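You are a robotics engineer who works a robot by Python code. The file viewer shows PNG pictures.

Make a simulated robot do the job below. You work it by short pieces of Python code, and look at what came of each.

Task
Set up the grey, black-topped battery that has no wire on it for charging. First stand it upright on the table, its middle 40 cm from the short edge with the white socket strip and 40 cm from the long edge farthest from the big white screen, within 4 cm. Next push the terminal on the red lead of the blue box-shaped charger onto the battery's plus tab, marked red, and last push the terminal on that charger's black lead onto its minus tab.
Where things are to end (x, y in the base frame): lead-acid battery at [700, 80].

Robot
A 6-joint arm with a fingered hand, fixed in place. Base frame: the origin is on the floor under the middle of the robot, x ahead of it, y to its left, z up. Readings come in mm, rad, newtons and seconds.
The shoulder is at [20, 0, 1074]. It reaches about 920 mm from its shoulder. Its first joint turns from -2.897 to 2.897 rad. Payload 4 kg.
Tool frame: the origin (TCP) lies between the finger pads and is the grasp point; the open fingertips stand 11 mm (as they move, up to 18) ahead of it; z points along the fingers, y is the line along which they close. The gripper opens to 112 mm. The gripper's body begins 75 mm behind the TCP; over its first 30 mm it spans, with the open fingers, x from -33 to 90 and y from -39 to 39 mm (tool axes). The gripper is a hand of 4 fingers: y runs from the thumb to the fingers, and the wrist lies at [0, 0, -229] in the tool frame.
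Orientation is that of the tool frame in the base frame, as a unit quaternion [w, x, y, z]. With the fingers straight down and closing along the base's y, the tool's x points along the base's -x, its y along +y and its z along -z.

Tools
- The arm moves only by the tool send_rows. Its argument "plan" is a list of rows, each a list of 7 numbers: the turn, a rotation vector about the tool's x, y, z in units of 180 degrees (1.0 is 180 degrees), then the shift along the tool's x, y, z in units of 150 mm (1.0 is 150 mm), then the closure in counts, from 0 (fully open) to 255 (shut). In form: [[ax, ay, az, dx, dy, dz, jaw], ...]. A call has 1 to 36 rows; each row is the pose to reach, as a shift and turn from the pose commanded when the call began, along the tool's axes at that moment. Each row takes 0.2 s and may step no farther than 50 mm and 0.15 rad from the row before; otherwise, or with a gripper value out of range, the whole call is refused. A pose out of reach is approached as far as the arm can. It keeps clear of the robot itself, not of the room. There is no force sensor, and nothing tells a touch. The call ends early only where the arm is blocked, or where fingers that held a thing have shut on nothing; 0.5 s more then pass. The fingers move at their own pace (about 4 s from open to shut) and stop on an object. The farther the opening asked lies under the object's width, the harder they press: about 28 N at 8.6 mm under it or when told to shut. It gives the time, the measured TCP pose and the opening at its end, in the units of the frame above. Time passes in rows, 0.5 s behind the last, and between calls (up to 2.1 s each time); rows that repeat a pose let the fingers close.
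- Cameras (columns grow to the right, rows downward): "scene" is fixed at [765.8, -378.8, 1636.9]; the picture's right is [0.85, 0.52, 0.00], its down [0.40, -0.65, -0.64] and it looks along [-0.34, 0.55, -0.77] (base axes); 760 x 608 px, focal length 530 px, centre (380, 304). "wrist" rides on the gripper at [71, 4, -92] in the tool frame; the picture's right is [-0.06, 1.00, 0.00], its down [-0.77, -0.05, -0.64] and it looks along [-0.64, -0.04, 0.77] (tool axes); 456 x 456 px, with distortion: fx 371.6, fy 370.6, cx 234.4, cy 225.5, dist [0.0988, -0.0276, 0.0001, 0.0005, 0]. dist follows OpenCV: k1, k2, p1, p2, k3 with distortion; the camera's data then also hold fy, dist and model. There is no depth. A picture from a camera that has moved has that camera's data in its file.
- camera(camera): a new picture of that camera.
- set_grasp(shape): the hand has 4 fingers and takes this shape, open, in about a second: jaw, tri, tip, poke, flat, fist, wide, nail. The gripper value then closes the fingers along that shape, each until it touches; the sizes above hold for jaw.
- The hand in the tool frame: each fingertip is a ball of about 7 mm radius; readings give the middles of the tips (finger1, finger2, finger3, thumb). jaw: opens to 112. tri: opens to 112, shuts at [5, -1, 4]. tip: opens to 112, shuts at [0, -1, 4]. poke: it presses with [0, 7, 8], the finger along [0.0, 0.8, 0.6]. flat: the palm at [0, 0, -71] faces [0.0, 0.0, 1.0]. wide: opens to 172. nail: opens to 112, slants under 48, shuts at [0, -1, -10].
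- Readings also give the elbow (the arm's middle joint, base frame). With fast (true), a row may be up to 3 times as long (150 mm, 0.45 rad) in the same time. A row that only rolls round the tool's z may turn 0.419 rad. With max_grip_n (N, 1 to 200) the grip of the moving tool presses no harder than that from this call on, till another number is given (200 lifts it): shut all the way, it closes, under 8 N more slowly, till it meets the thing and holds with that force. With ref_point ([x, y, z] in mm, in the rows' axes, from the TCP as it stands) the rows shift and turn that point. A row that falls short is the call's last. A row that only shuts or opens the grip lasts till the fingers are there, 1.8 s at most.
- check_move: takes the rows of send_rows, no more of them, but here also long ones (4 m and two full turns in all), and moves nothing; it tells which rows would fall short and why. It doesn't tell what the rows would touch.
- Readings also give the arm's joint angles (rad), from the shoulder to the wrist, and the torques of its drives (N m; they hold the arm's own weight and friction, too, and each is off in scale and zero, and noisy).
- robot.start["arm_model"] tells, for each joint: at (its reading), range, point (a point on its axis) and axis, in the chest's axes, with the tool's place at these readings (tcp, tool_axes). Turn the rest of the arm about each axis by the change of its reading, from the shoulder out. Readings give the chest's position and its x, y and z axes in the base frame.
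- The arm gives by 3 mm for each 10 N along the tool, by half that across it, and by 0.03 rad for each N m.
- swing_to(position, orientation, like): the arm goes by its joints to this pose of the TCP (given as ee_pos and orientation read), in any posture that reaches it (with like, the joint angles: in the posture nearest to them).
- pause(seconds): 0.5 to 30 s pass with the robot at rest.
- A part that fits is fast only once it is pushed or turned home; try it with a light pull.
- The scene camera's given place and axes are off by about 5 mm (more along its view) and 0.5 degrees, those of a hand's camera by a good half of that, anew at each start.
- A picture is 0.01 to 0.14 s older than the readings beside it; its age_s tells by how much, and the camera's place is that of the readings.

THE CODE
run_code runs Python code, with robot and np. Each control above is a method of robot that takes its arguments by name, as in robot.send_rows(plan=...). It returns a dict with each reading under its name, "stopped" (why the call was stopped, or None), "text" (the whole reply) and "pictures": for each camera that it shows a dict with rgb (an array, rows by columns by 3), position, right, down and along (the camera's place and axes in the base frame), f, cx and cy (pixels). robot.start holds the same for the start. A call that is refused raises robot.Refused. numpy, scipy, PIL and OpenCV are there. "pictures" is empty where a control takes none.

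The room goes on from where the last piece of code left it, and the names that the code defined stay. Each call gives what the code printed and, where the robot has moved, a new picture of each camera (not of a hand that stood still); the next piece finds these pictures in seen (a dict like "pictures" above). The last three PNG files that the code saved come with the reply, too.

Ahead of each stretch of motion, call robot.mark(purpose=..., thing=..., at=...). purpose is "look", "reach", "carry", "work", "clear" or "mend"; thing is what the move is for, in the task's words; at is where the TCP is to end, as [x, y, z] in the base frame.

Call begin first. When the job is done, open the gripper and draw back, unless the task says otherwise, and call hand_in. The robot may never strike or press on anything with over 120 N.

Request:
begin()

```text
The code runs in /workdir/runs/start0.
time_s: 0.0
ee_pos: [252.4, 349.6, 1109.5]
orientation: [-0.001, 0.0, 1.0, 0.0]
gripper_width: 112.1
shape: jaw
fingertips: [[18.6, 62.0, 4.8], [0.3, 62.2, 4.7], [-19.5, 62.0, 5.2], [0.4, -63.9, 2.9]]
joint angles: [-0.983, 0.257, 0.0, 1.782, 0.0, 1.103, -0.588]
joint torques: [-0.63, -12.38, 1.32, -5.43, 0.02, -0.06, 0.11]
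elbow: [97.4, 112.0, 1440.1]
chest position: [-0.9, -0.4, 1074.7]
chest axes: [[1.0, 0.0, 0.0], [0.0, 1.0, 0.0], [0.0, 0.0, 1.0]]
at 0 s; pictures: scene, wrist
```

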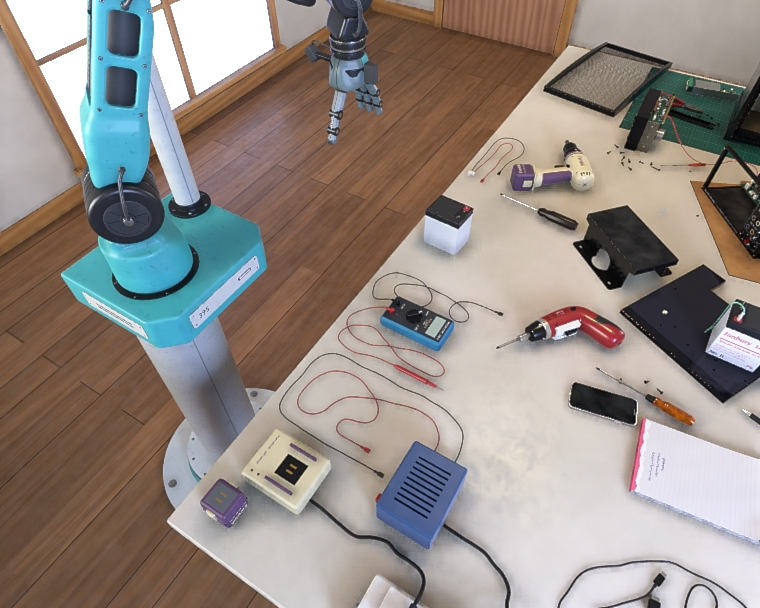

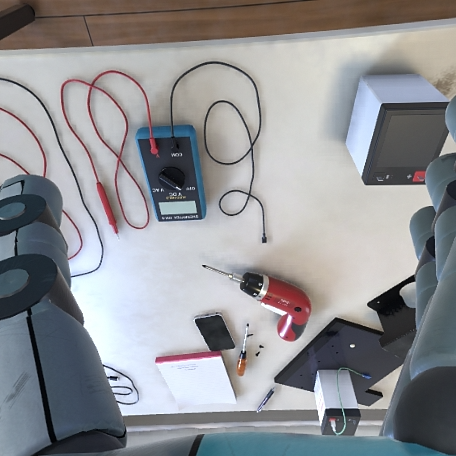

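```python
import numpy as np, cv2
from PIL import Image
s=robot.start
print({k:v for k,v in s.items() if k not in('pictures','text')})
for c,p in s['pictures'].items():
    print(c,{k:v for k,v in p.items() if k!='rgb'})
def crop(p,x0,y0,x1,y1,k,name):
    im=Image.fromarray(p['rgb']).crop((x0,y0,x1,y1)).resize((int((x1-x0)*k),int((y1-y0)*k)),Image.BICUBIC); im.save(name)
S0=s['pictures']['scene'];W0=s['pictures']['wrist']
crop(S0,400,170,500,270,9,'a.png')
crop(S0,260,330,500,560,4.5,'b.png')
crop(W0,326,55,456,205,7,'c.png')
```

```text
{'stopped': None, 'time_s': 0.0, 'ee_pos': [252.4, 349.6, 1109.5], 'orientation': [-0.001, 0.0, 1.0, 0.0], 'gripper_width': 112.1, 'shape': 'jaw', 'fingertips': [[18.6, 62.0, 4.8], [0.3, 62.2, 4.7], [-19.5, 62.0, 5.2], [0.4, -63.9, 2.9]], 'joint angles': [-0.983, 0.257, 0.0, 1.782, 0.0, 1.103, -0.588], 'joint torques': [-0.63, -12.38, 1.32, -5.43, 0.02, -0.06, 0.11], 'elbow': [97.4, 112.0, 1440.1], 'chest position': [-0.9, -0.4, 1074.7], 'chest axes': [[1.0, 0.0, 0.0], [0.0, 1.0, 0.0], [0.0, 0.0, 1.0]], 'arm_model': {'at': [-0.98245, 0.25674, 0.0, 1.78216, 0.0, 1.1027, -0.58818], 'range': [[-2.86234, 2.86234], [-1.46608, 2.05949], [0.0, 0.0], [0.03491, 2.56563], [-1.46608, 1.46608], [-2.00713, 2.00713], [-3.00197, 3.00197]], 'point': [[20.0, 0.0, -164.7], [20.0, 0.0, 0.0], [36.4, 24.6, 112.7], [94.7, 112.0, 366.3], [215.0, 292.2, 298.5], [253.4, 349.9, 263.5], [253.4, 349.9, 193.5]], 'axis': [[0.0, 0.0, -1.0], [-0.8319, 0.5549, 0.0], [0.0, 0.0, 0.0], [-0.8319, 0.5549, 0.0], [-0.2504, -0.3754, -0.8924], [-0.8319, 0.5549, 0.0], [-0.0001, 0.0, -1.0]], 'slides': [False, False, False, False, False, False, False], 'tcp': [253.4, 349.9, 34.7], 'tool_axes': [[-1.0, 0.0, 0.0001], [0.0, 1.0, 0.0], [-0.0001, 0.0, -1.0]]}}
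scene {'position': array([ 765.8, -378.8, 1636.9]), 'right': array([0.8518, 0.5238, 0.    ]), 'down': array([ 0.4014, -0.6528, -0.6424]), 'along': array([-0.3365,  0.5472, -0.7664]), 'f': 529.6, 'cx': 380.0, 'cy': 304.0, 'age_s': 0.042}
wrist {'position': array([ 181.7,  355.3, 1200.2]), 'right': array([ 6.41e-02,  9.98e-01, -8.00e-04]), 'down': array([ 0.7642, -0.0486,  0.643 ]), 'along': array([ 0.6417, -0.0418, -0.7658]), 'f': 371.6, 'cx': 234.4, 'cy': 225.5, 'fy': 370.6, 'dist': array([ 0.0988, -0.0276,  0.0001,  0.0005,  0.    ]), 'model': 'radial', 'age_s': 0.013}
at 0 s; pictures: a.png, b.png, c.png
```

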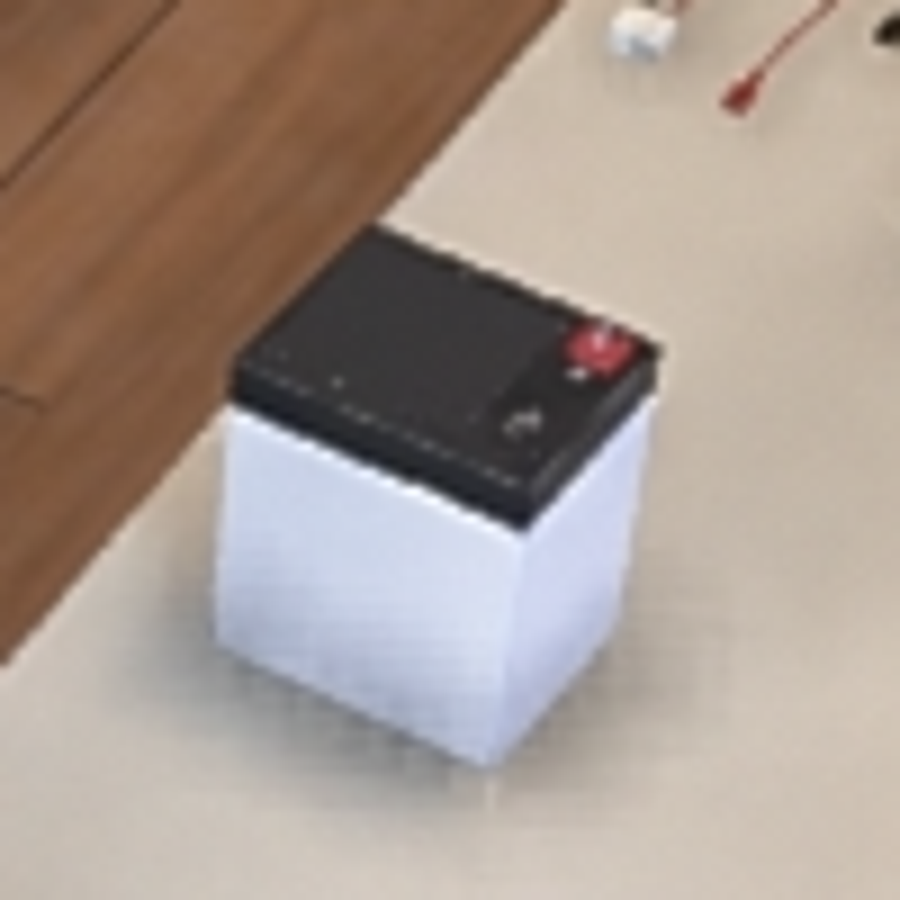

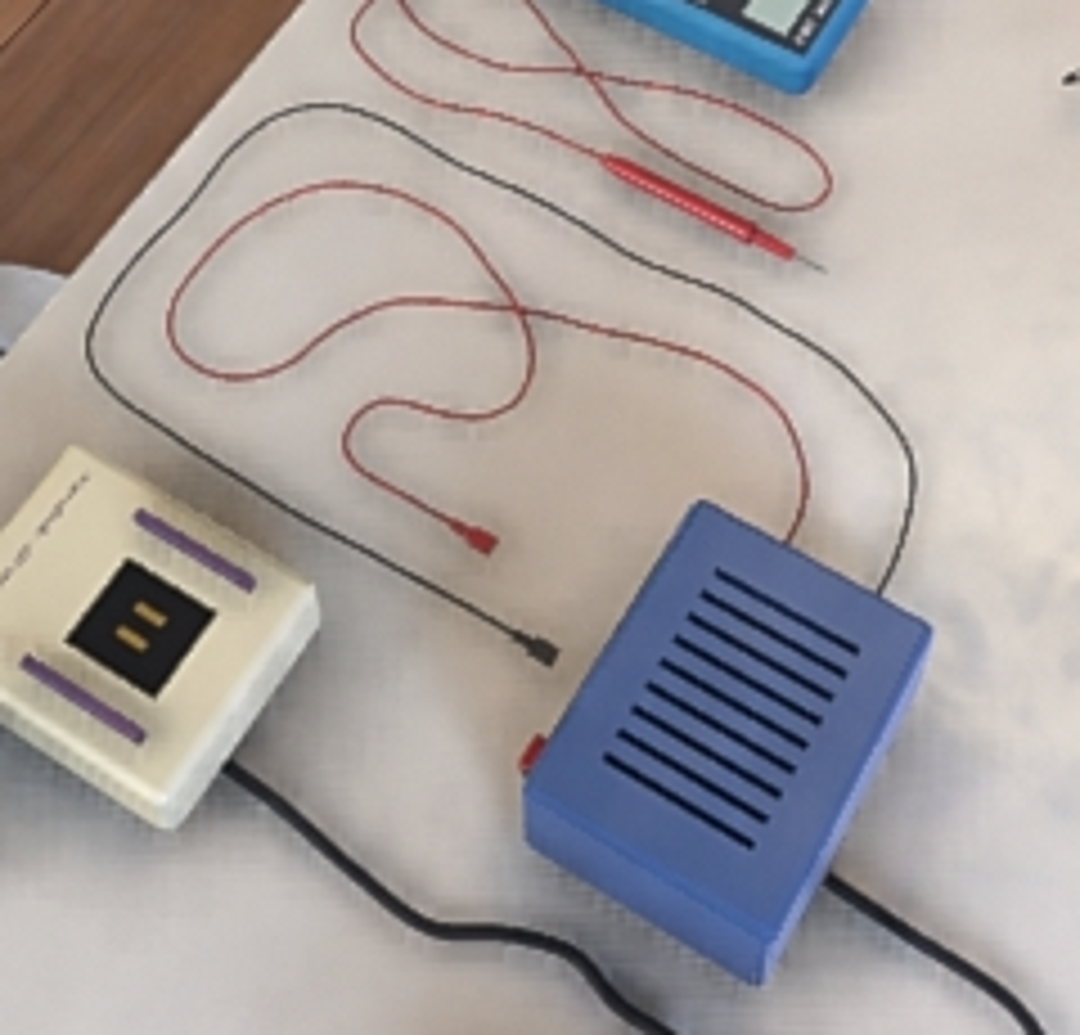

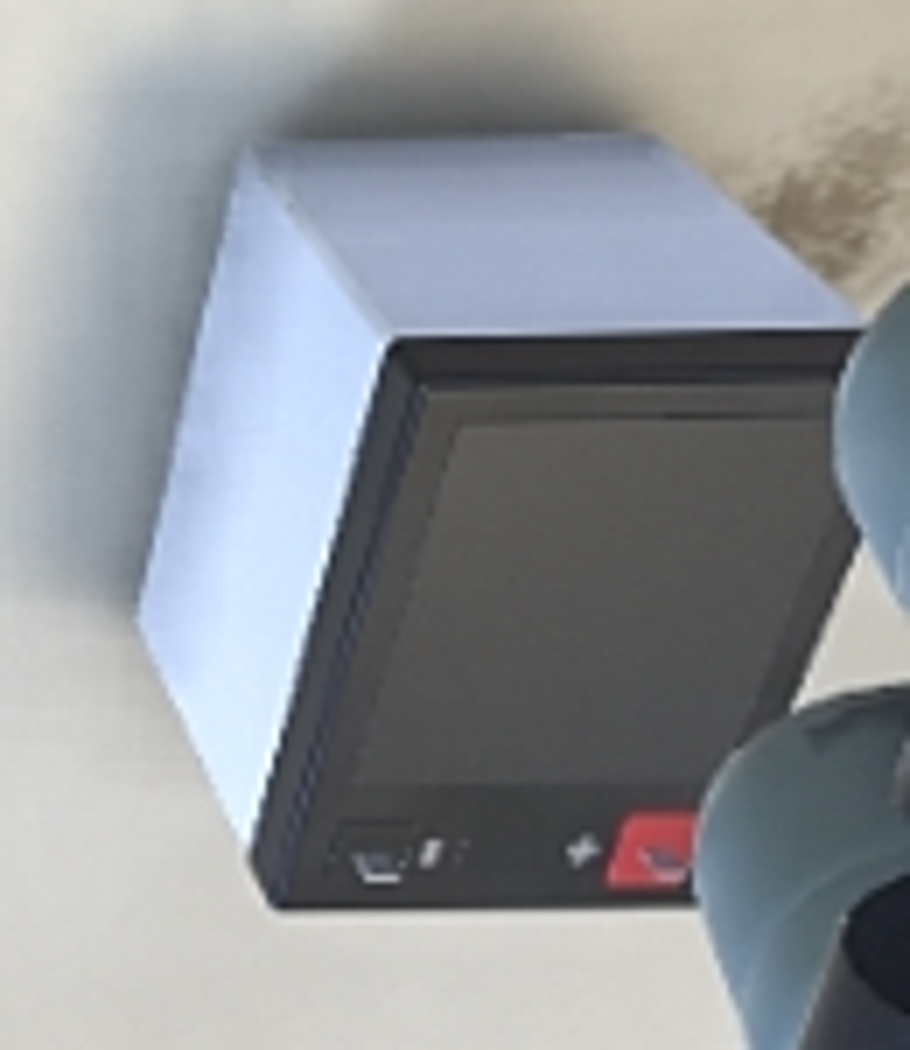

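```python
from scipy.spatial.transform import Rotation as Rot
from scipy.optimize import least_squares
np.set_printoptions(precision=3,suppress=True,linewidth=150)
def Kof(p): return np.array([[p['f'],0,p['cx']],[0,p.get('fy',p['f']),p['cy']],[0,0,1.]])
def Rc(p): return np.array([p['right'],p['down'],p['along']]).T
def ray(p,uv):
    d=np.array(p.get('dist',np.zeros(5)),float)
    n=cv2.undistortPoints(np.array([[uv]],float),Kof(p),d)[0,0]
    v=Rc(p)@np.array([n[0],n[1],1.]); return np.array(p['position'],float),v/np.linalg.norm(v)
def proj(p,X):
    X=np.atleast_2d(X).astype(float); c=(X-p['position'])@Rc(p)
    return cv2.projectPoints(c,np.zeros(3),np.zeros(3),Kof(p),np.array(p.get('dist',np.zeros(5)),float))[0][:,0]
def onz(p,uv,z):
    o,v=ray(p,uv); return o+v*(z-o[2])/v[2]
def tri(*obs):
    A=np.zeros((3,3));b=np.zeros(3);rs=[]
    for p,uv in obs:
        o,v=ray(p,uv);M=np.eye(3)-np.outer(v,v);A+=M;b+=M@o;rs.append((o,M))
    X=np.linalg.solve(A,b); return X,[round(float(np.linalg.norm(M@(X-o))),2) for o,M in rs]
def cc(x0,y0,k): return lambda u,v:(x0+u/k-.5,y0+v/k-.5)
a=cc(400,170,9);b=cc(260,330,4.5);c=cc(326,55,7)
print('bot near -y',tri((S0,a(217,642)),(W0,c(245,145))))
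print('bot far -y',tri((S0,a(490,772)),(W0,c(135,622))))
print('lid low near',tri((S0,a(229,402)),(W0,c(393,338))))
print('lid low far',tri((S0,a(524,535)),(W0,c(250,860))))
print('lid top far',tri((S0,a(527,495)),(W0,c(277,908))))
print('red',tri((S0,a(600,350)),(W0,c(660,850))))
print('probe tip',tri((S0,b(828,272)),(W0,(118.5,239))))
print('drill tip',tri((S0,(496,348)),(W0,(202,265.5))))
print('plug',tri((S0,(501,313.5)),(W0,(264,240))))
crop(S0,345,430,400,490,16,'a.png')
crop(W0,365,160,435,195,14,'b.png')
crop(S0,445,198,480,228,28,'c.png')
```

```text
bot near -y (array([350.456, 499.909, 727.155]), [2.32, 2.32])
bot far -y (array([438.844, 492.212, 729.647]), [1.48, 1.48])
lid low near (array([349.172, 499.46 , 813.351]), [1.31, 1.31])
lid low far (array([438.968, 492.475, 814.886]), [0.72, 0.72])
lid top far (array([438.784, 492.614, 828.974]), [0.2, 0.2])
red (array([430.695, 551.133, 830.757]), [0.02, 0.02])
probe tip (array([588.926, 138.322, 738.476]), [3.6, 3.6])
drill tip (array([639.929, 271.252, 757.652]), [1.68, 1.68])
plug (array([608.807, 379.074, 734.596]), [1.82, 1.82])
at 0 s; pictures: a.png, b.png, c.png
```

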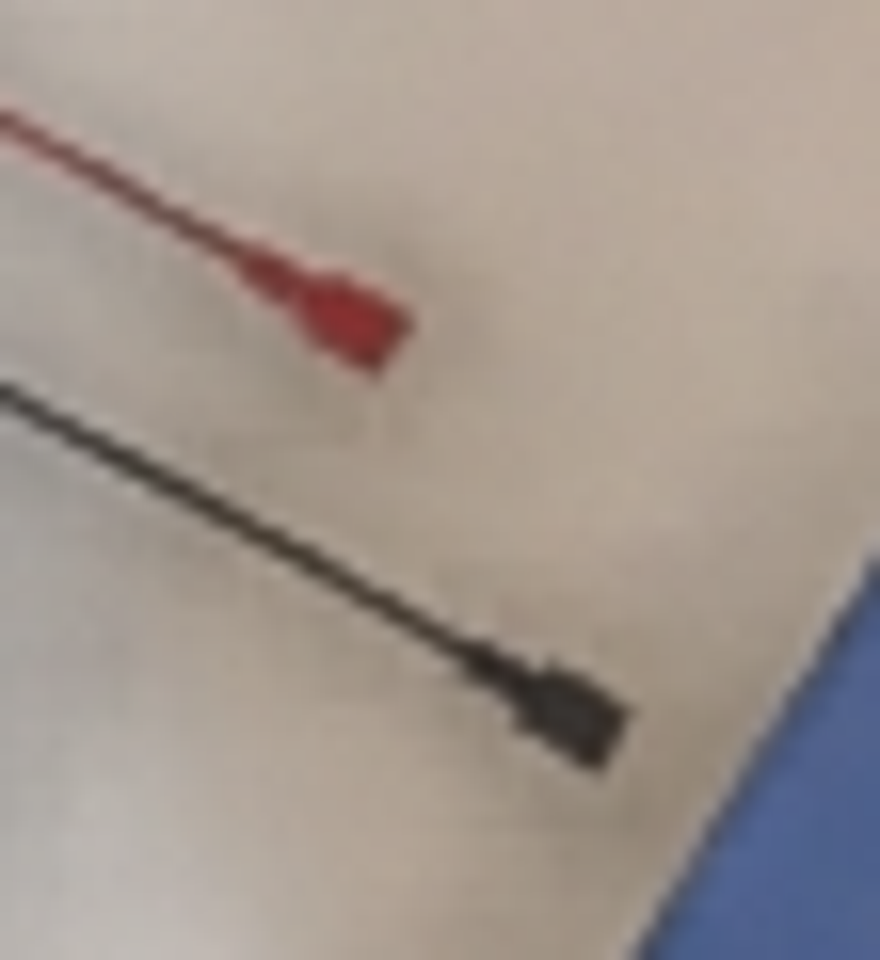

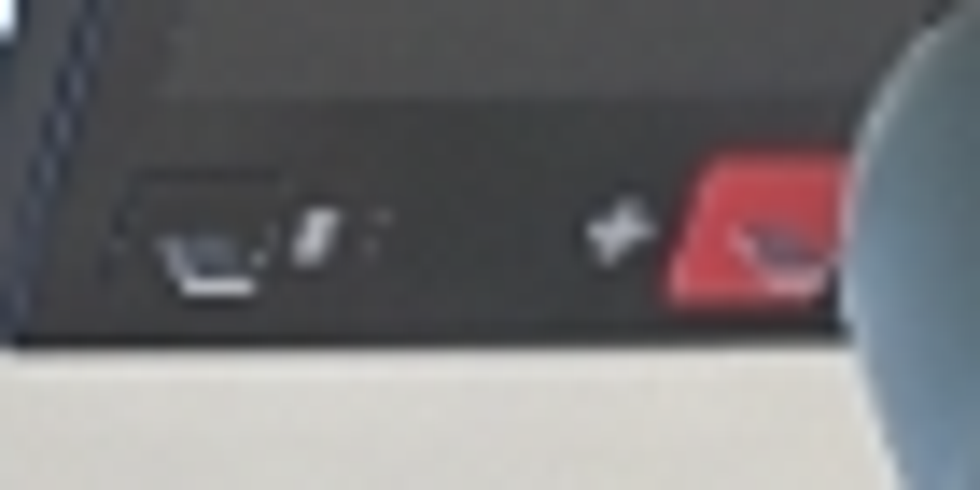

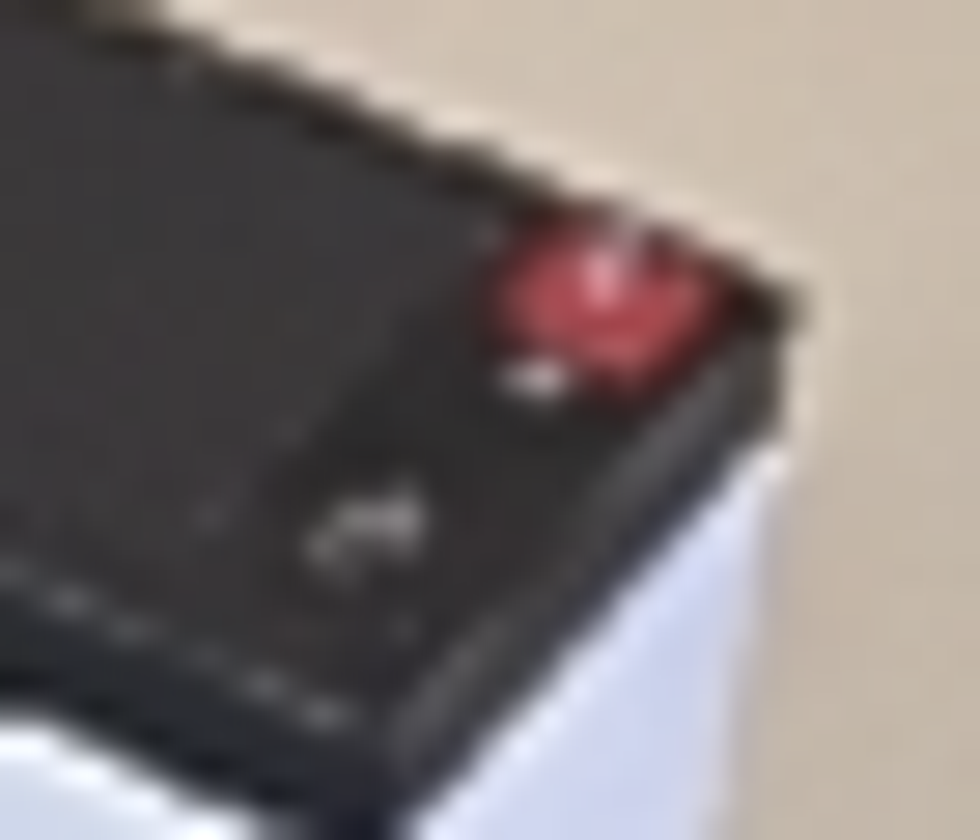

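```python
ZT=730.
def ortho(p,x0,x1,y0,y1,z,k,name=None,grid=50):
    xs=np.arange(x0,x1,1/k);ys=np.arange(y1,y0,-1/k)
    X,Y=np.meshgrid(xs,ys);P=np.c_[X.ravel(),Y.ravel(),np.full(X.size,z)]
    c=(P-p['position'])@Rc(p);n=c[:,:2]/c[:,2:];d=np.array(p.get('dist',np.zeros(5)))
    r2=(n**2).sum(1);f=1+d[0]*r2+d[1]*r2**2
    u=n[:,0]*f+2*d[2]*n[:,0]*n[:,1]+d[3]*(r2+2*n[:,0]**2);v=n[:,1]*f+d[2]*(r2+2*n[:,1]**2)+2*d[3]*n[:,0]*n[:,1]
    u=u*p['f']+p['cx'];v=v*p.get('fy',p['f'])+p['cy']
    im=cv2.remap(p['rgb'],u.reshape(X.shape).astype(np.float32),v.reshape(X.shape).astype(np.float32),cv2.INTER_CUBIC)
    if name:
        o=im.copy()
        for x in np.arange(np.ceil(x0/grid)*grid,x1,grid):
            cv2.line(o,(int((x-x0)*k),0),(int((x-x0)*k),o.shape[0]),(0,200,0),1);cv2.putText(o,'%g'%x,(int((x-x0)*k)+2,12),0,.45,(255,255,0),1)
        for y in np.arange(np.ceil(y0/grid)*grid,y1,grid):
            cv2.line(o,(0,int((y1-y)*k)),(o.shape[1],int((y1-y)*k)),(0,200,0),1);cv2.putText(o,'%g'%y,(2,int((y1-y)*k)-2),0,.45,(255,255,0),1)
        Image.fromarray(cv2.addWeighted(o,.6,im,.4,0)).save(name)
    return im
ortho(S0,250,950,-350,650,ZT,1.1,'a.png')
d=cc(345,430,16)
for n,pts in dict(red=[(412,322),(378,378),(335,272),(297,328),(240,260),(0,118)],blk=[(632,716),(600,772),(550,664),(516,722),(466,652),(0,390)]).items():
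    print(n,[onz(S0,d(*q),ZT+3).round(1) for q in pts])
for q in [(375,225),(660,345),(527,495),(232,362)]: print(onz(S0,a(*q),830))
print('corner',onz(S0,(167,520),ZT),onz(S0,(569,45),ZT),onz(S0,(278,607),ZT))
for z in (780,790,800):print([onz(S0,b(*q),z).round(0) for q in [(700,498),(935,622),(770,935),(525,790)]])
print([onz(S0,b(*q),ZT).round(0) for q in [(762,988),(525,842)]])
print([m for m in dir(robot) if not m.startswith('_')])
```

```text
red [array([534. , -35.6, 733. ]), array([534.3, -43.3, 733. ]), array([523.4, -35.1, 733. ]), array([523.3, -43. , 733. ]), array([513.4, -39.5, 733. ]), array([480.4, -39.4, 733. ])]
blk [array([579. , -61.7, 733. ]), array([579.3, -68.9, 733. ]), array([568.3, -61.4, 733. ]), array([568.6, -68.9, 733. ]), array([559.7, -65.1, 733. ]), array([498.9, -66.7, 733. ])]
[356.842 567.036 830.   ]
[442.822 561.977 830.   ]
[439.155 491.243 830.   ]
[351.075 497.585 830.   ]
corner [ 311.318 -316.819  730.   ] [ 306.932 1733.62   730.   ] [ 549.138 -320.551  730.   ]
[array([603.,   2., 780.]), array([702.,   5., 780.]), array([ 702., -126.,  780.]), array([ 604., -128.,  780.])]
[array([605.,  -2., 790.]), array([703.,   0., 790.]), array([ 703., -129.,  790.]), array([ 606., -131.,  790.])]
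[array([607.,  -7., 800.]), array([703.,  -4., 800.]), array([ 703., -132.,  800.]), array([ 608., -134.,  800.])]
[array([ 704., -129.,  730.]), array([ 605., -130.,  730.])]
['Refused', 'start']
at 0 s; pictures: a.png
```

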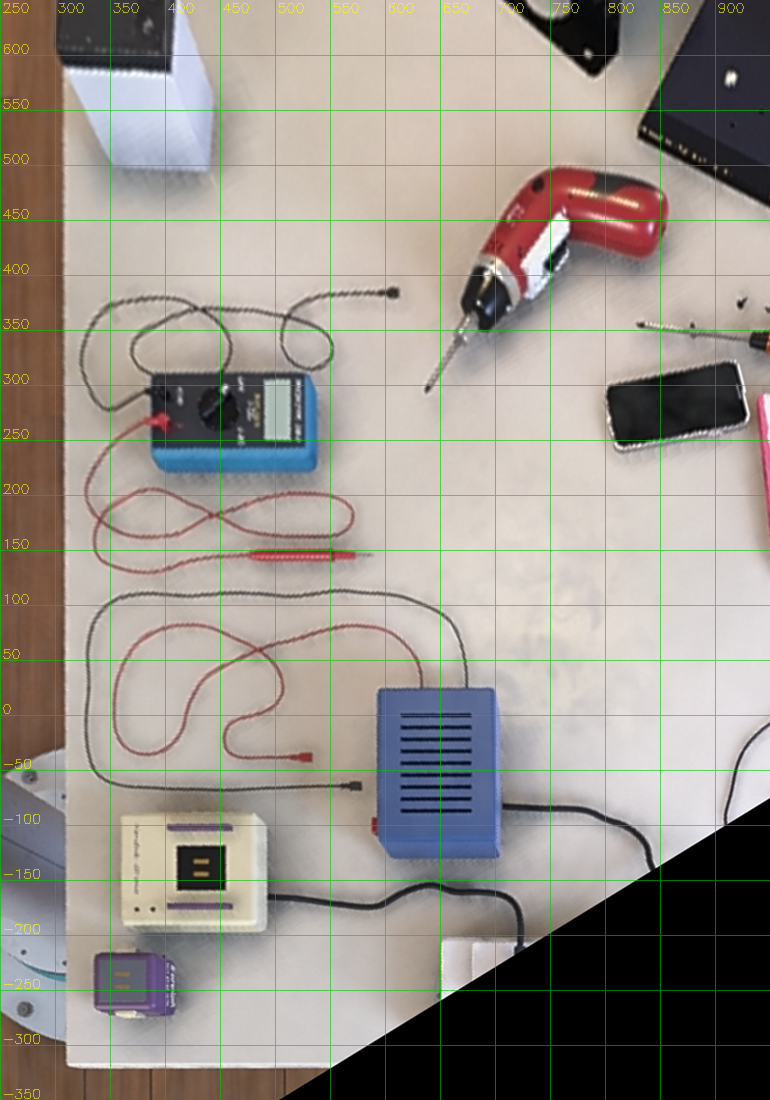

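```python
for q in [(5,50),(100,45.5),(230,38.5),(350,31),(450,25)]: print(onz(W0,q,ZT))
for q in [(100,262),(73,276),(103,250)]: print('lead',onz(W0,q,ZT+1))
R0=np.diag([-1.,1,-1])
def RR(yaw,pitch=0,roll=0): return Rot.from_euler('ZYX',[yaw,pitch,roll]).as_matrix()@R0
def q2R(q): return Rot.from_quat([q[1],q[2],q[3],q[0]]).as_matrix()
CMD=dict(p=np.array(s['ee_pos'],float),R=R0.copy(),j=0)
LOG=[s]
def rows_of(poses):
    out=[]
    for p,R,j in poses:
        out.append([*(Rot.from_matrix(CMD['R'].T@R).as_rotvec()/np.pi),*(CMD['R'].T@(np.array(p)-CMD['p'])/150),j])
    return [[float(x) for x in r] for r in out]
def show(r):
    print({k:r[k] for k in ('stopped','time_s','ee_pos','orientation','gripper_width','fingertips','joint angles','joint torques') if k in r})
    print(' err',np.array(r['ee_pos'])-CMD['p'],Rot.from_matrix(q2R(r['orientation'])@CMD['R'].T).as_rotvec())
def send(poses,**kw):
    r=robot.send_rows(plan=rows_of(poses),**kw)
    CMD.update(p=np.array(poses[-1][0],float),R=poses[-1][1].copy(),j=poses[-1][2])
    r['cmd']=dict(CMD);LOG.append(r);show(r)
    if r['stopped']: print(r['text'])
    return r
def ease(n,ramp=.3):
    t=np.linspace(0,1,2001);v=np.minimum(1,np.minimum(t,1-t)/ramp);v=np.sin(v*np.pi/2);u=np.cumsum(v);u/=u[-1]
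    return np.interp(np.arange(1,n+1)/n,t,u)
def path(fn,vp=38,vr=.13,nmin=1,ramp=.25):
    # fn(u)->(p,R,j); even pace, soft start and end
    us=np.linspace(0,1,401);P=[fn(u) for u in us]
    ds=[max(np.linalg.norm(P[i+1][0]-P[i][0])/vp,Rot.from_matrix(P[i][1].T@P[i+1][1]).magnitude()/vr,1e-9) for i in range(400)]
    S=np.r_[0,np.cumsum(ds)];n=nmin
    while np.diff(np.r_[0,ease(n,ramp)]).max()*S[-1]>1:n+=1
    return [fn(np.interp(e*S[-1],S,us)) for e in ease(n,ramp)]
from math import comb
def bez(pts,u):
    n=len(pts)-1;return sum(comb(n,i)*u**i*(1-u)**(n-i)*np.array(q,float) for i,q in enumerate(pts))
def line(p,R=None,j=None,via=(),frm=None,**kw):
    p0,Ra,j0=frm if frm else (CMD['p'],CMD['R'],CMD['j'])
    R=Ra if R is None else R;j=j0 if j is None else j
    w=Rot.from_matrix(Ra.T@R).as_rotvec()
    return path(lambda u:(bez([p0,*via,p],u),Ra@Rot.from_rotvec(w*u).as_matrix(),j),**kw)
AM=s['arm_model'];CH=np.array([0,0,1074.])
def fk(q,allp=False):
    T=np.eye(4);pts=[]
    for i in range(7):
        ax=np.array(AM['axis'][i]);pt=np.array(AM['point'][i]);pts.append(T[:3,:3]@pt+T[:3,3]+CH)
        if not ax.any():continue
        R=Rot.from_rotvec(ax/np.linalg.norm(ax)*(q[i]-AM['at'][i])).as_matrix();M=np.eye(4);M[:3,:3]=R;M[:3,3]=pt-R@pt;T=T@M
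    p=T[:3,:3]@AM['tcp']+T[:3,3]+CH;R=T[:3,:3]@np.array(AM['tool_axes']).T
    return (p,R,pts) if allp else (p,R)
def ik(p,R,q0):
    def f(x):
        a_,b_=fk(np.insert(x,2,0));return np.r_[a_-p,200*Rot.from_matrix(b_@R.T).as_rotvec()]
    r=least_squares(f,np.delete(q0,2));return np.insert(r.x,2,0),round(np.linalg.norm(r.fun),2)
t=np.radians(10)
print(ik([397.3,530.8,800],RR(-.08,t),AM['at']))
print(ik([718,97,800],RR(-np.pi+.1,t),[-.1,1.2,0,.8,0,1,1.6]))
print(ik([683,97,845],RR(-np.pi+.1,np.pi/2),[-.1,1.2,0,1.8,0,-1,1.6]))
print(ik([683,97,900],RR(-np.pi+.1,np.pi/2),[-.1,1.2,0,1.8,0,-1,1.6]))
print(ik([528,-40,735],RR(0,0),[.1,1.2,0,1.8,0,1,-1.6]))
print(robot.check_move(plan=rows_of([([397.3,530.8,890],RR(-.08,t),0),([397.3,530.8,800],RR(-.08,t),0),([397.3,530.8,890],RR(-.08,t),0),([570,320,920],RR(-1.6,t),0),([718,97,880],RR(-np.pi+.1,t),0),([718,97,800],RR(-np.pi+.1,t),0)]))['text'])
```

```text
[296.374  84.156 730.   ]
[295.636 192.779 730.   ]
[296.193 342.499 730.   ]
[298.741 477.351 730.   ]
[302.701 584.59  730.   ]
lead [644.31   86.304 731.   ]
lead [676.577  27.893 731.   ]
lead [615.69   99.888 731.   ]
(array([-0.856,  1.371,  0.   ,  0.631, -0.414,  1.216, -0.252]), np.float64(0.0))
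(array([-0.142,  1.301,  0.   ,  0.786,  0.011,  0.88 ,  1.603]), np.float64(0.0))
(array([-0.057,  1.34 ,  0.   ,  1.749, -0.69 , -1.503,  0.882]), np.float64(0.0))
(array([-0.019,  1.246,  0.   ,  1.826, -0.965, -1.463,  0.609]), np.float64(2.44))
(array([ 0.079,  1.071,  0.   ,  1.675,  0.   ,  0.396, -1.649]), np.float64(0.0))
would fall short: row 1, 3 (row 1: the arm is stretched; short by 10.0 mm and 0.0 rad; another posture of the arm reaches the last pose)
fingertips at the last pose, as now bent (base frame): [[745.0, 38.0, 798.0], [726.0, 36.0, 795.0], [707.0, 34.0, 791.0], [713.0, 161.0, 797.0]]
at 0 s; pictures: scene, wrist
```

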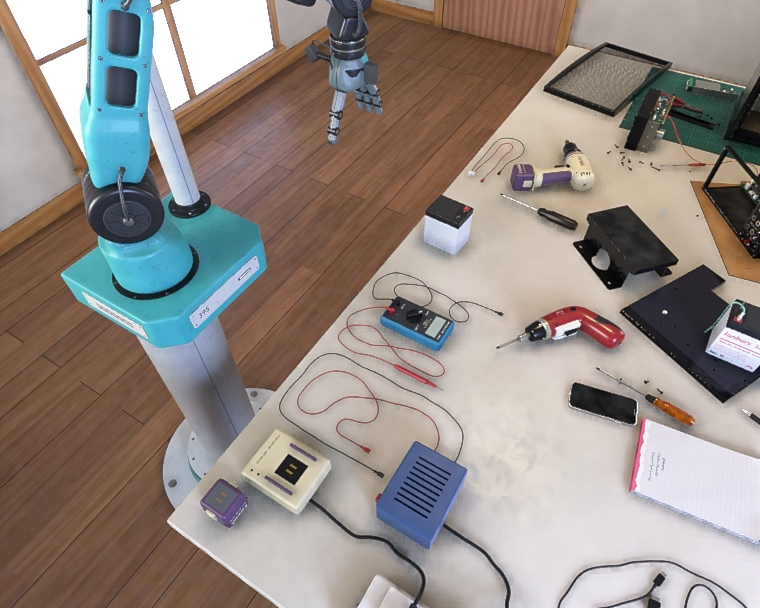

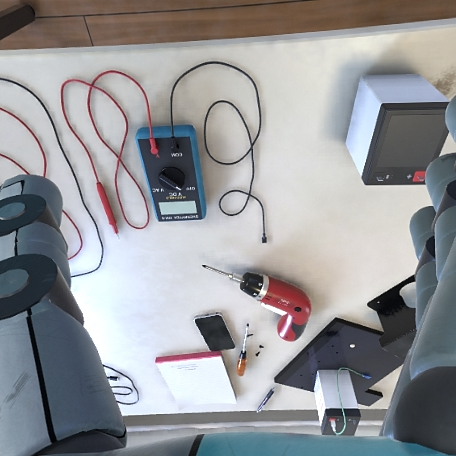

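```python
t=np.radians(8)
print(ik([397.3,530.8,800],RR(-.08,t),AM['at']))
print(ik([722,97,800],RR(-np.pi+.137,t),[-.1,1.2,0,.8,0,1,1.6]))
print(ik([722,97,830],RR(-np.pi+.137,t),[-.1,1.2,0,.8,0,1,1.6]))
P=line([385,525,885],RR(-.08,t),via=[[350,490,1010]],vp=45)
ck=robot.check_move(plan=rows_of(P));print(len(P),ck['text'])
if 'would fall short' not in ck['text']:
    robot.mark(purpose='reach',thing='grey, black-topped battery',at=[397,531,800])
    r=send(P)
```

```text
(array([-0.879,  1.327,  0.   ,  0.725, -0.286,  1.155, -0.354]), np.float64(0.0))
(array([-0.137,  1.358,  0.   ,  0.647,  0.   ,  0.997,  1.571]), np.float64(0.0))
(array([-0.137,  1.305,  0.   ,  0.667,  0.   ,  1.03 ,  1.571]), np.float64(0.0))
9 every row is in reach
fingertips at the last pose, as now bent (base frame): [[371.0, 589.0, 882.0], [390.0, 587.0, 880.0], [409.0, 586.0, 877.0], [380.0, 462.0, 882.0]]
{'stopped': None, 'time_s': 2.3, 'ee_pos': [386.4, 526.4, 884.2], 'orientation': [-0.069, 0.04, 0.997, 0.002], 'gripper_width': 112.1, 'fingertips': [[18.6, 62.0, 4.8], [0.3, 62.2, 4.7], [-19.5, 62.0, 5.2], [0.4, -63.9, 2.9]], 'joint angles': [-0.885, 1.157, 0.0, 0.827, -0.33, 1.22, -0.3], 'joint torques': [-0.66, -25.27, 1.51, -5.35, -0.01, -0.12, 0.07]}
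 err [ 1.4  1.4 -0.8] [-0.002 -0.001 -0.   ]
at 2 s; pictures: scene, wrist
```

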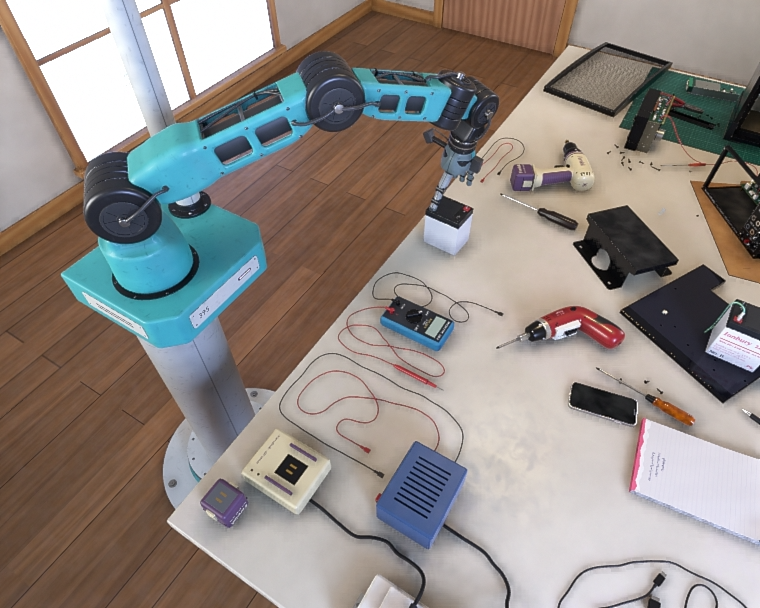

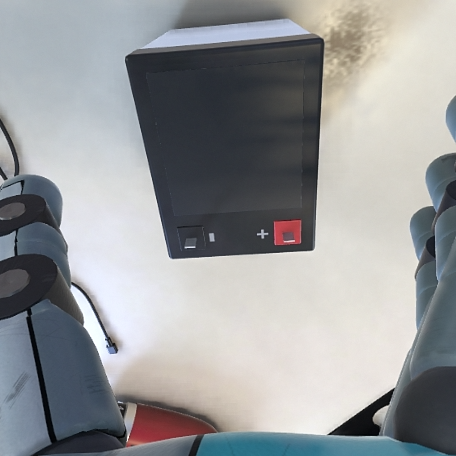

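```python
def snap(cam,n=4):
    ps=[robot.camera(camera=cam)['pictures'][cam] for _ in range(n)]
    p=dict(ps[-1]);p['f32']=np.mean([q['rgb'].astype(np.float32) for q in ps],0);p['rgb']=p['f32'].round().astype(np.uint8)
    p['ee']=np.array(LOG[-1]['ee_pos']);p['R']=q2R(LOG[-1]['orientation']);p['cmd']=dict(CMD);p['tips']=np.array(LOG[-1]['fingertips']);p['q']=LOG[-1]['joint angles']
    return p
W0['ee']=np.array(s['ee_pos']);W0['R']=q2R(s['orientation'])
W1=snap('wrist');S1=snap('scene')
print({k:v for k,v in W1.items() if k not in('rgb','f32')})
for w in (W0,W1): print(w['R'].T@(w['position']-w['ee']),w['R'].T@Rc(w))
crop(W1,110,5,340,275,4,'a.png')
crop(W1,160,205,325,270,7,'b.png')
crop(S1,400,110,510,270,6,'c.png')
```

```text
{'position': array([329. , 537.2, 984.2]), 'right': array([ 0.144,  0.99 , -0.012]), 'down': array([ 0.839, -0.115,  0.532]), 'along': array([ 0.525, -0.086, -0.847]), 'f': 371.6, 'cx': 234.4, 'cy': 225.5, 'fy': 370.6, 'dist': array([ 0.099, -0.028,  0.   ,  0.001,  0.   ]), 'model': 'radial', 'age_s': 0.018, 'ee': array([386.4, 526.4, 884.2]), 'R': array([[-0.987,  0.08 , -0.137],
       [ 0.079,  0.997,  0.01 ],
       [ 0.138, -0.002, -0.99 ]]), 'cmd': {'p': array([385., 525., 885.]), 'R': array([[-0.987,  0.08 , -0.139],
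       [ 0.079,  0.997,  0.011],
       [ 0.139,  0.   , -0.99 ]]), 'j': 0}, 'tips': array([[ 18.6,  62. ,   4.8],
       [  0.3,  62.2,   4.7],
       [-19.5,  62. ,   5.2],
       [  0.4, -63.9,   2.9]]), 'q': [-0.885, 1.157, 0.0, 0.827, -0.33, 1.22, -0.3]}
[ 70.881   5.7   -90.558] [[-0.064 -0.763 -0.643]
 [ 0.998 -0.049 -0.042]
 [ 0.001 -0.645  0.765]]
[ 71.298   6.02  -91.059] [[-0.065 -0.764 -0.642]
 [ 0.998 -0.049 -0.043]
 [ 0.002 -0.643  0.766]]
at 2 s; pictures: a.png, b.png, c.png
```

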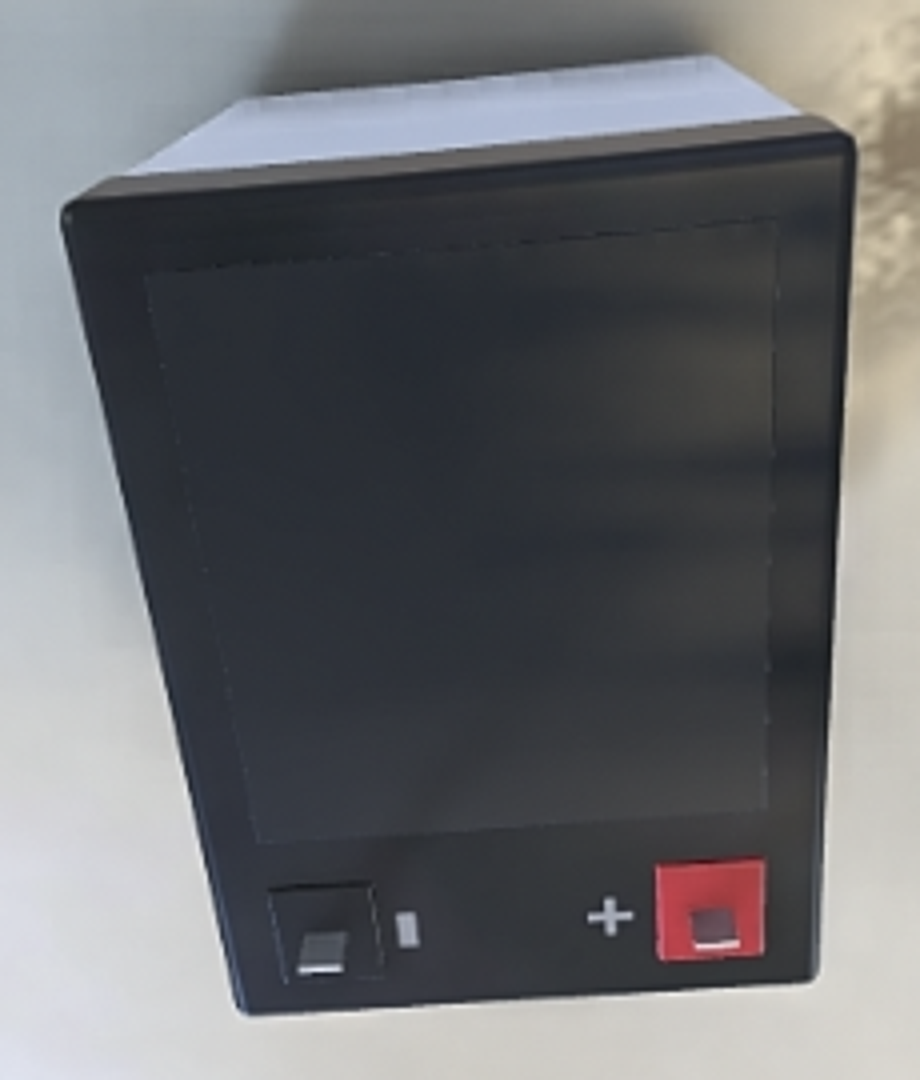

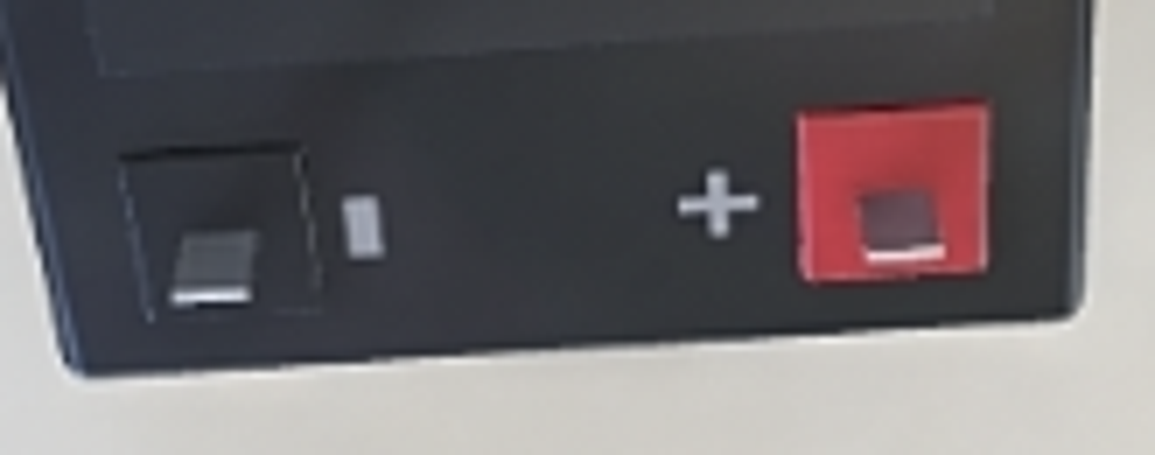

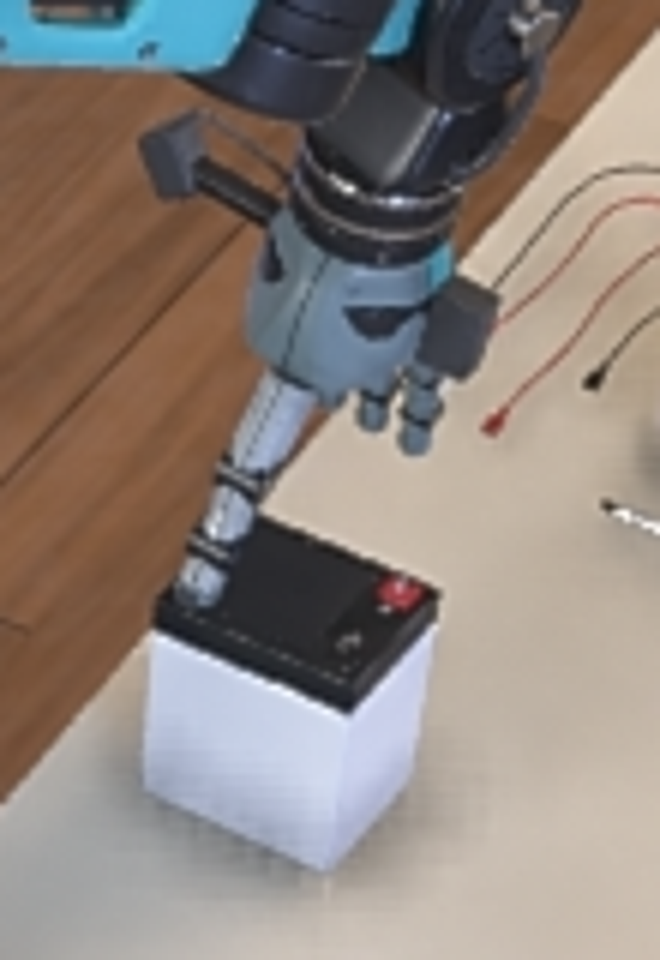

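```python
e=cc(110,5,4);g=cc(160,205,7);h=cc(365,160,14)
print('bot near -y',tri((W1,e(238,97)),(W0,c(245,145))))
print('bot near +y',tri((W1,e(712,54)),(W0,c(650,133))))
print('top far -y',tri((W1,e(238,1018)),(W0,c(275,911))))
print('plus',tri((W1,g(719,205)),(W0,h(620,233))))
print('minus',tri((W1,g(364,228)),(W0,h(315,237))))
print('mtab top',tri((W1,g(211,296)),(W0,h(218,288))))
print('mtab base',tri((W1,g(222,230)),(W0,h(192,238))))
for z in (828,831,834):
    Q=np.array([onz(W1,e(*q),z) for q in [(60,212),(859,142),(819,982),(238,1019)]])
    print(z,Q.round(1).tolist(),Q.mean(0),[np.linalg.norm(Q[i]-Q[i-1]).round(1) for i in range(4)],np.arctan2(*(Q[2]+Q[3]-Q[0]-Q[1])[[1,0]]))
print([onz(W1,e(*q),730) for q in [(238,97),(712,54)]])
```

```text
bot near -y (array([343.74 , 494.191, 740.377]), [0.4, 0.4])
bot near +y (array([348.393, 561.456, 738.182]), [0.53, 0.53])
top far -y (array([432.223, 488.478, 840.347]), [0.48, 0.48])
plus (array([424.288, 534.626, 839.924]), [0.3, 0.3])
minus (array([422.788, 511.014, 840.099]), [0.31, 0.31])
mtab top (array([422.332, 501.521, 846.953]), [0.19, 0.19])
mtab base (array([422.085, 501.503, 839.835]), [0.09, 0.09])
828 [[345.2, 490.7, 828.0], [350.0, 565.8, 828.0], [446.1, 559.7, 828.0], [441.9, 484.2, 828.0]] [395.815 525.097 828.   ] [np.float64(96.9), np.float64(75.2), np.float64(96.2), np.float64(75.7)] -0.06506336875174726
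831 [[344.9, 491.6, 831.0], [349.6, 565.2, 831.0], [443.8, 559.3, 831.0], [439.7, 485.2, 831.0]] [394.532 525.329 831.   ] [np.float64(95.0), np.float64(73.8), np.float64(94.4), np.float64(74.2)] -0.0650633687517478
834 [[344.6, 492.5, 834.0], [349.2, 564.7, 834.0], [441.6, 558.9, 834.0], [437.5, 486.2, 834.0]] [393.248 525.562 834.   ] [np.float64(93.1), np.float64(72.3), np.float64(92.5), np.float64(72.8)] -0.06506336875174834
[array([344.009, 492.589, 730.   ]), array([348.611, 562.614, 730.   ])]
at 2 s; pictures: none, as the robot has not moved
```

```python
def mark(p,X,x0,y0,x1,y1,k,name,gamma=1):
    im=np.array(Image.fromarray(p['rgb']).crop((x0,y0,x1,y1)).resize((int((x1-x0)*k),int((y1-y0)*k)),Image.BICUBIC))
    im=(255*(im/255.)**gamma).astype(np.uint8)
    if X is not None:
        for u,v in proj(p,X): cv2.circle(im,(int((u+.5-x0)*k),int((v+.5-y0)*k)),3,(0,255,0),-1)
    Image.fromarray(im).save(name)
tips=np.array(s['fingertips'])
mark(S0,W0['ee']+tips@W0['R'].T,300,30,400,155,8,'a.png')
mark(S1,W1['ee']+tips@W1['R'].T,415,165,485,260,11,'b.png')
mark(W1,W1['ee']+tips@W1['R'].T,0,0,456,456,2,'c.png')
```

```text
at 2 s; pictures: a.png, b.png, c.png
```

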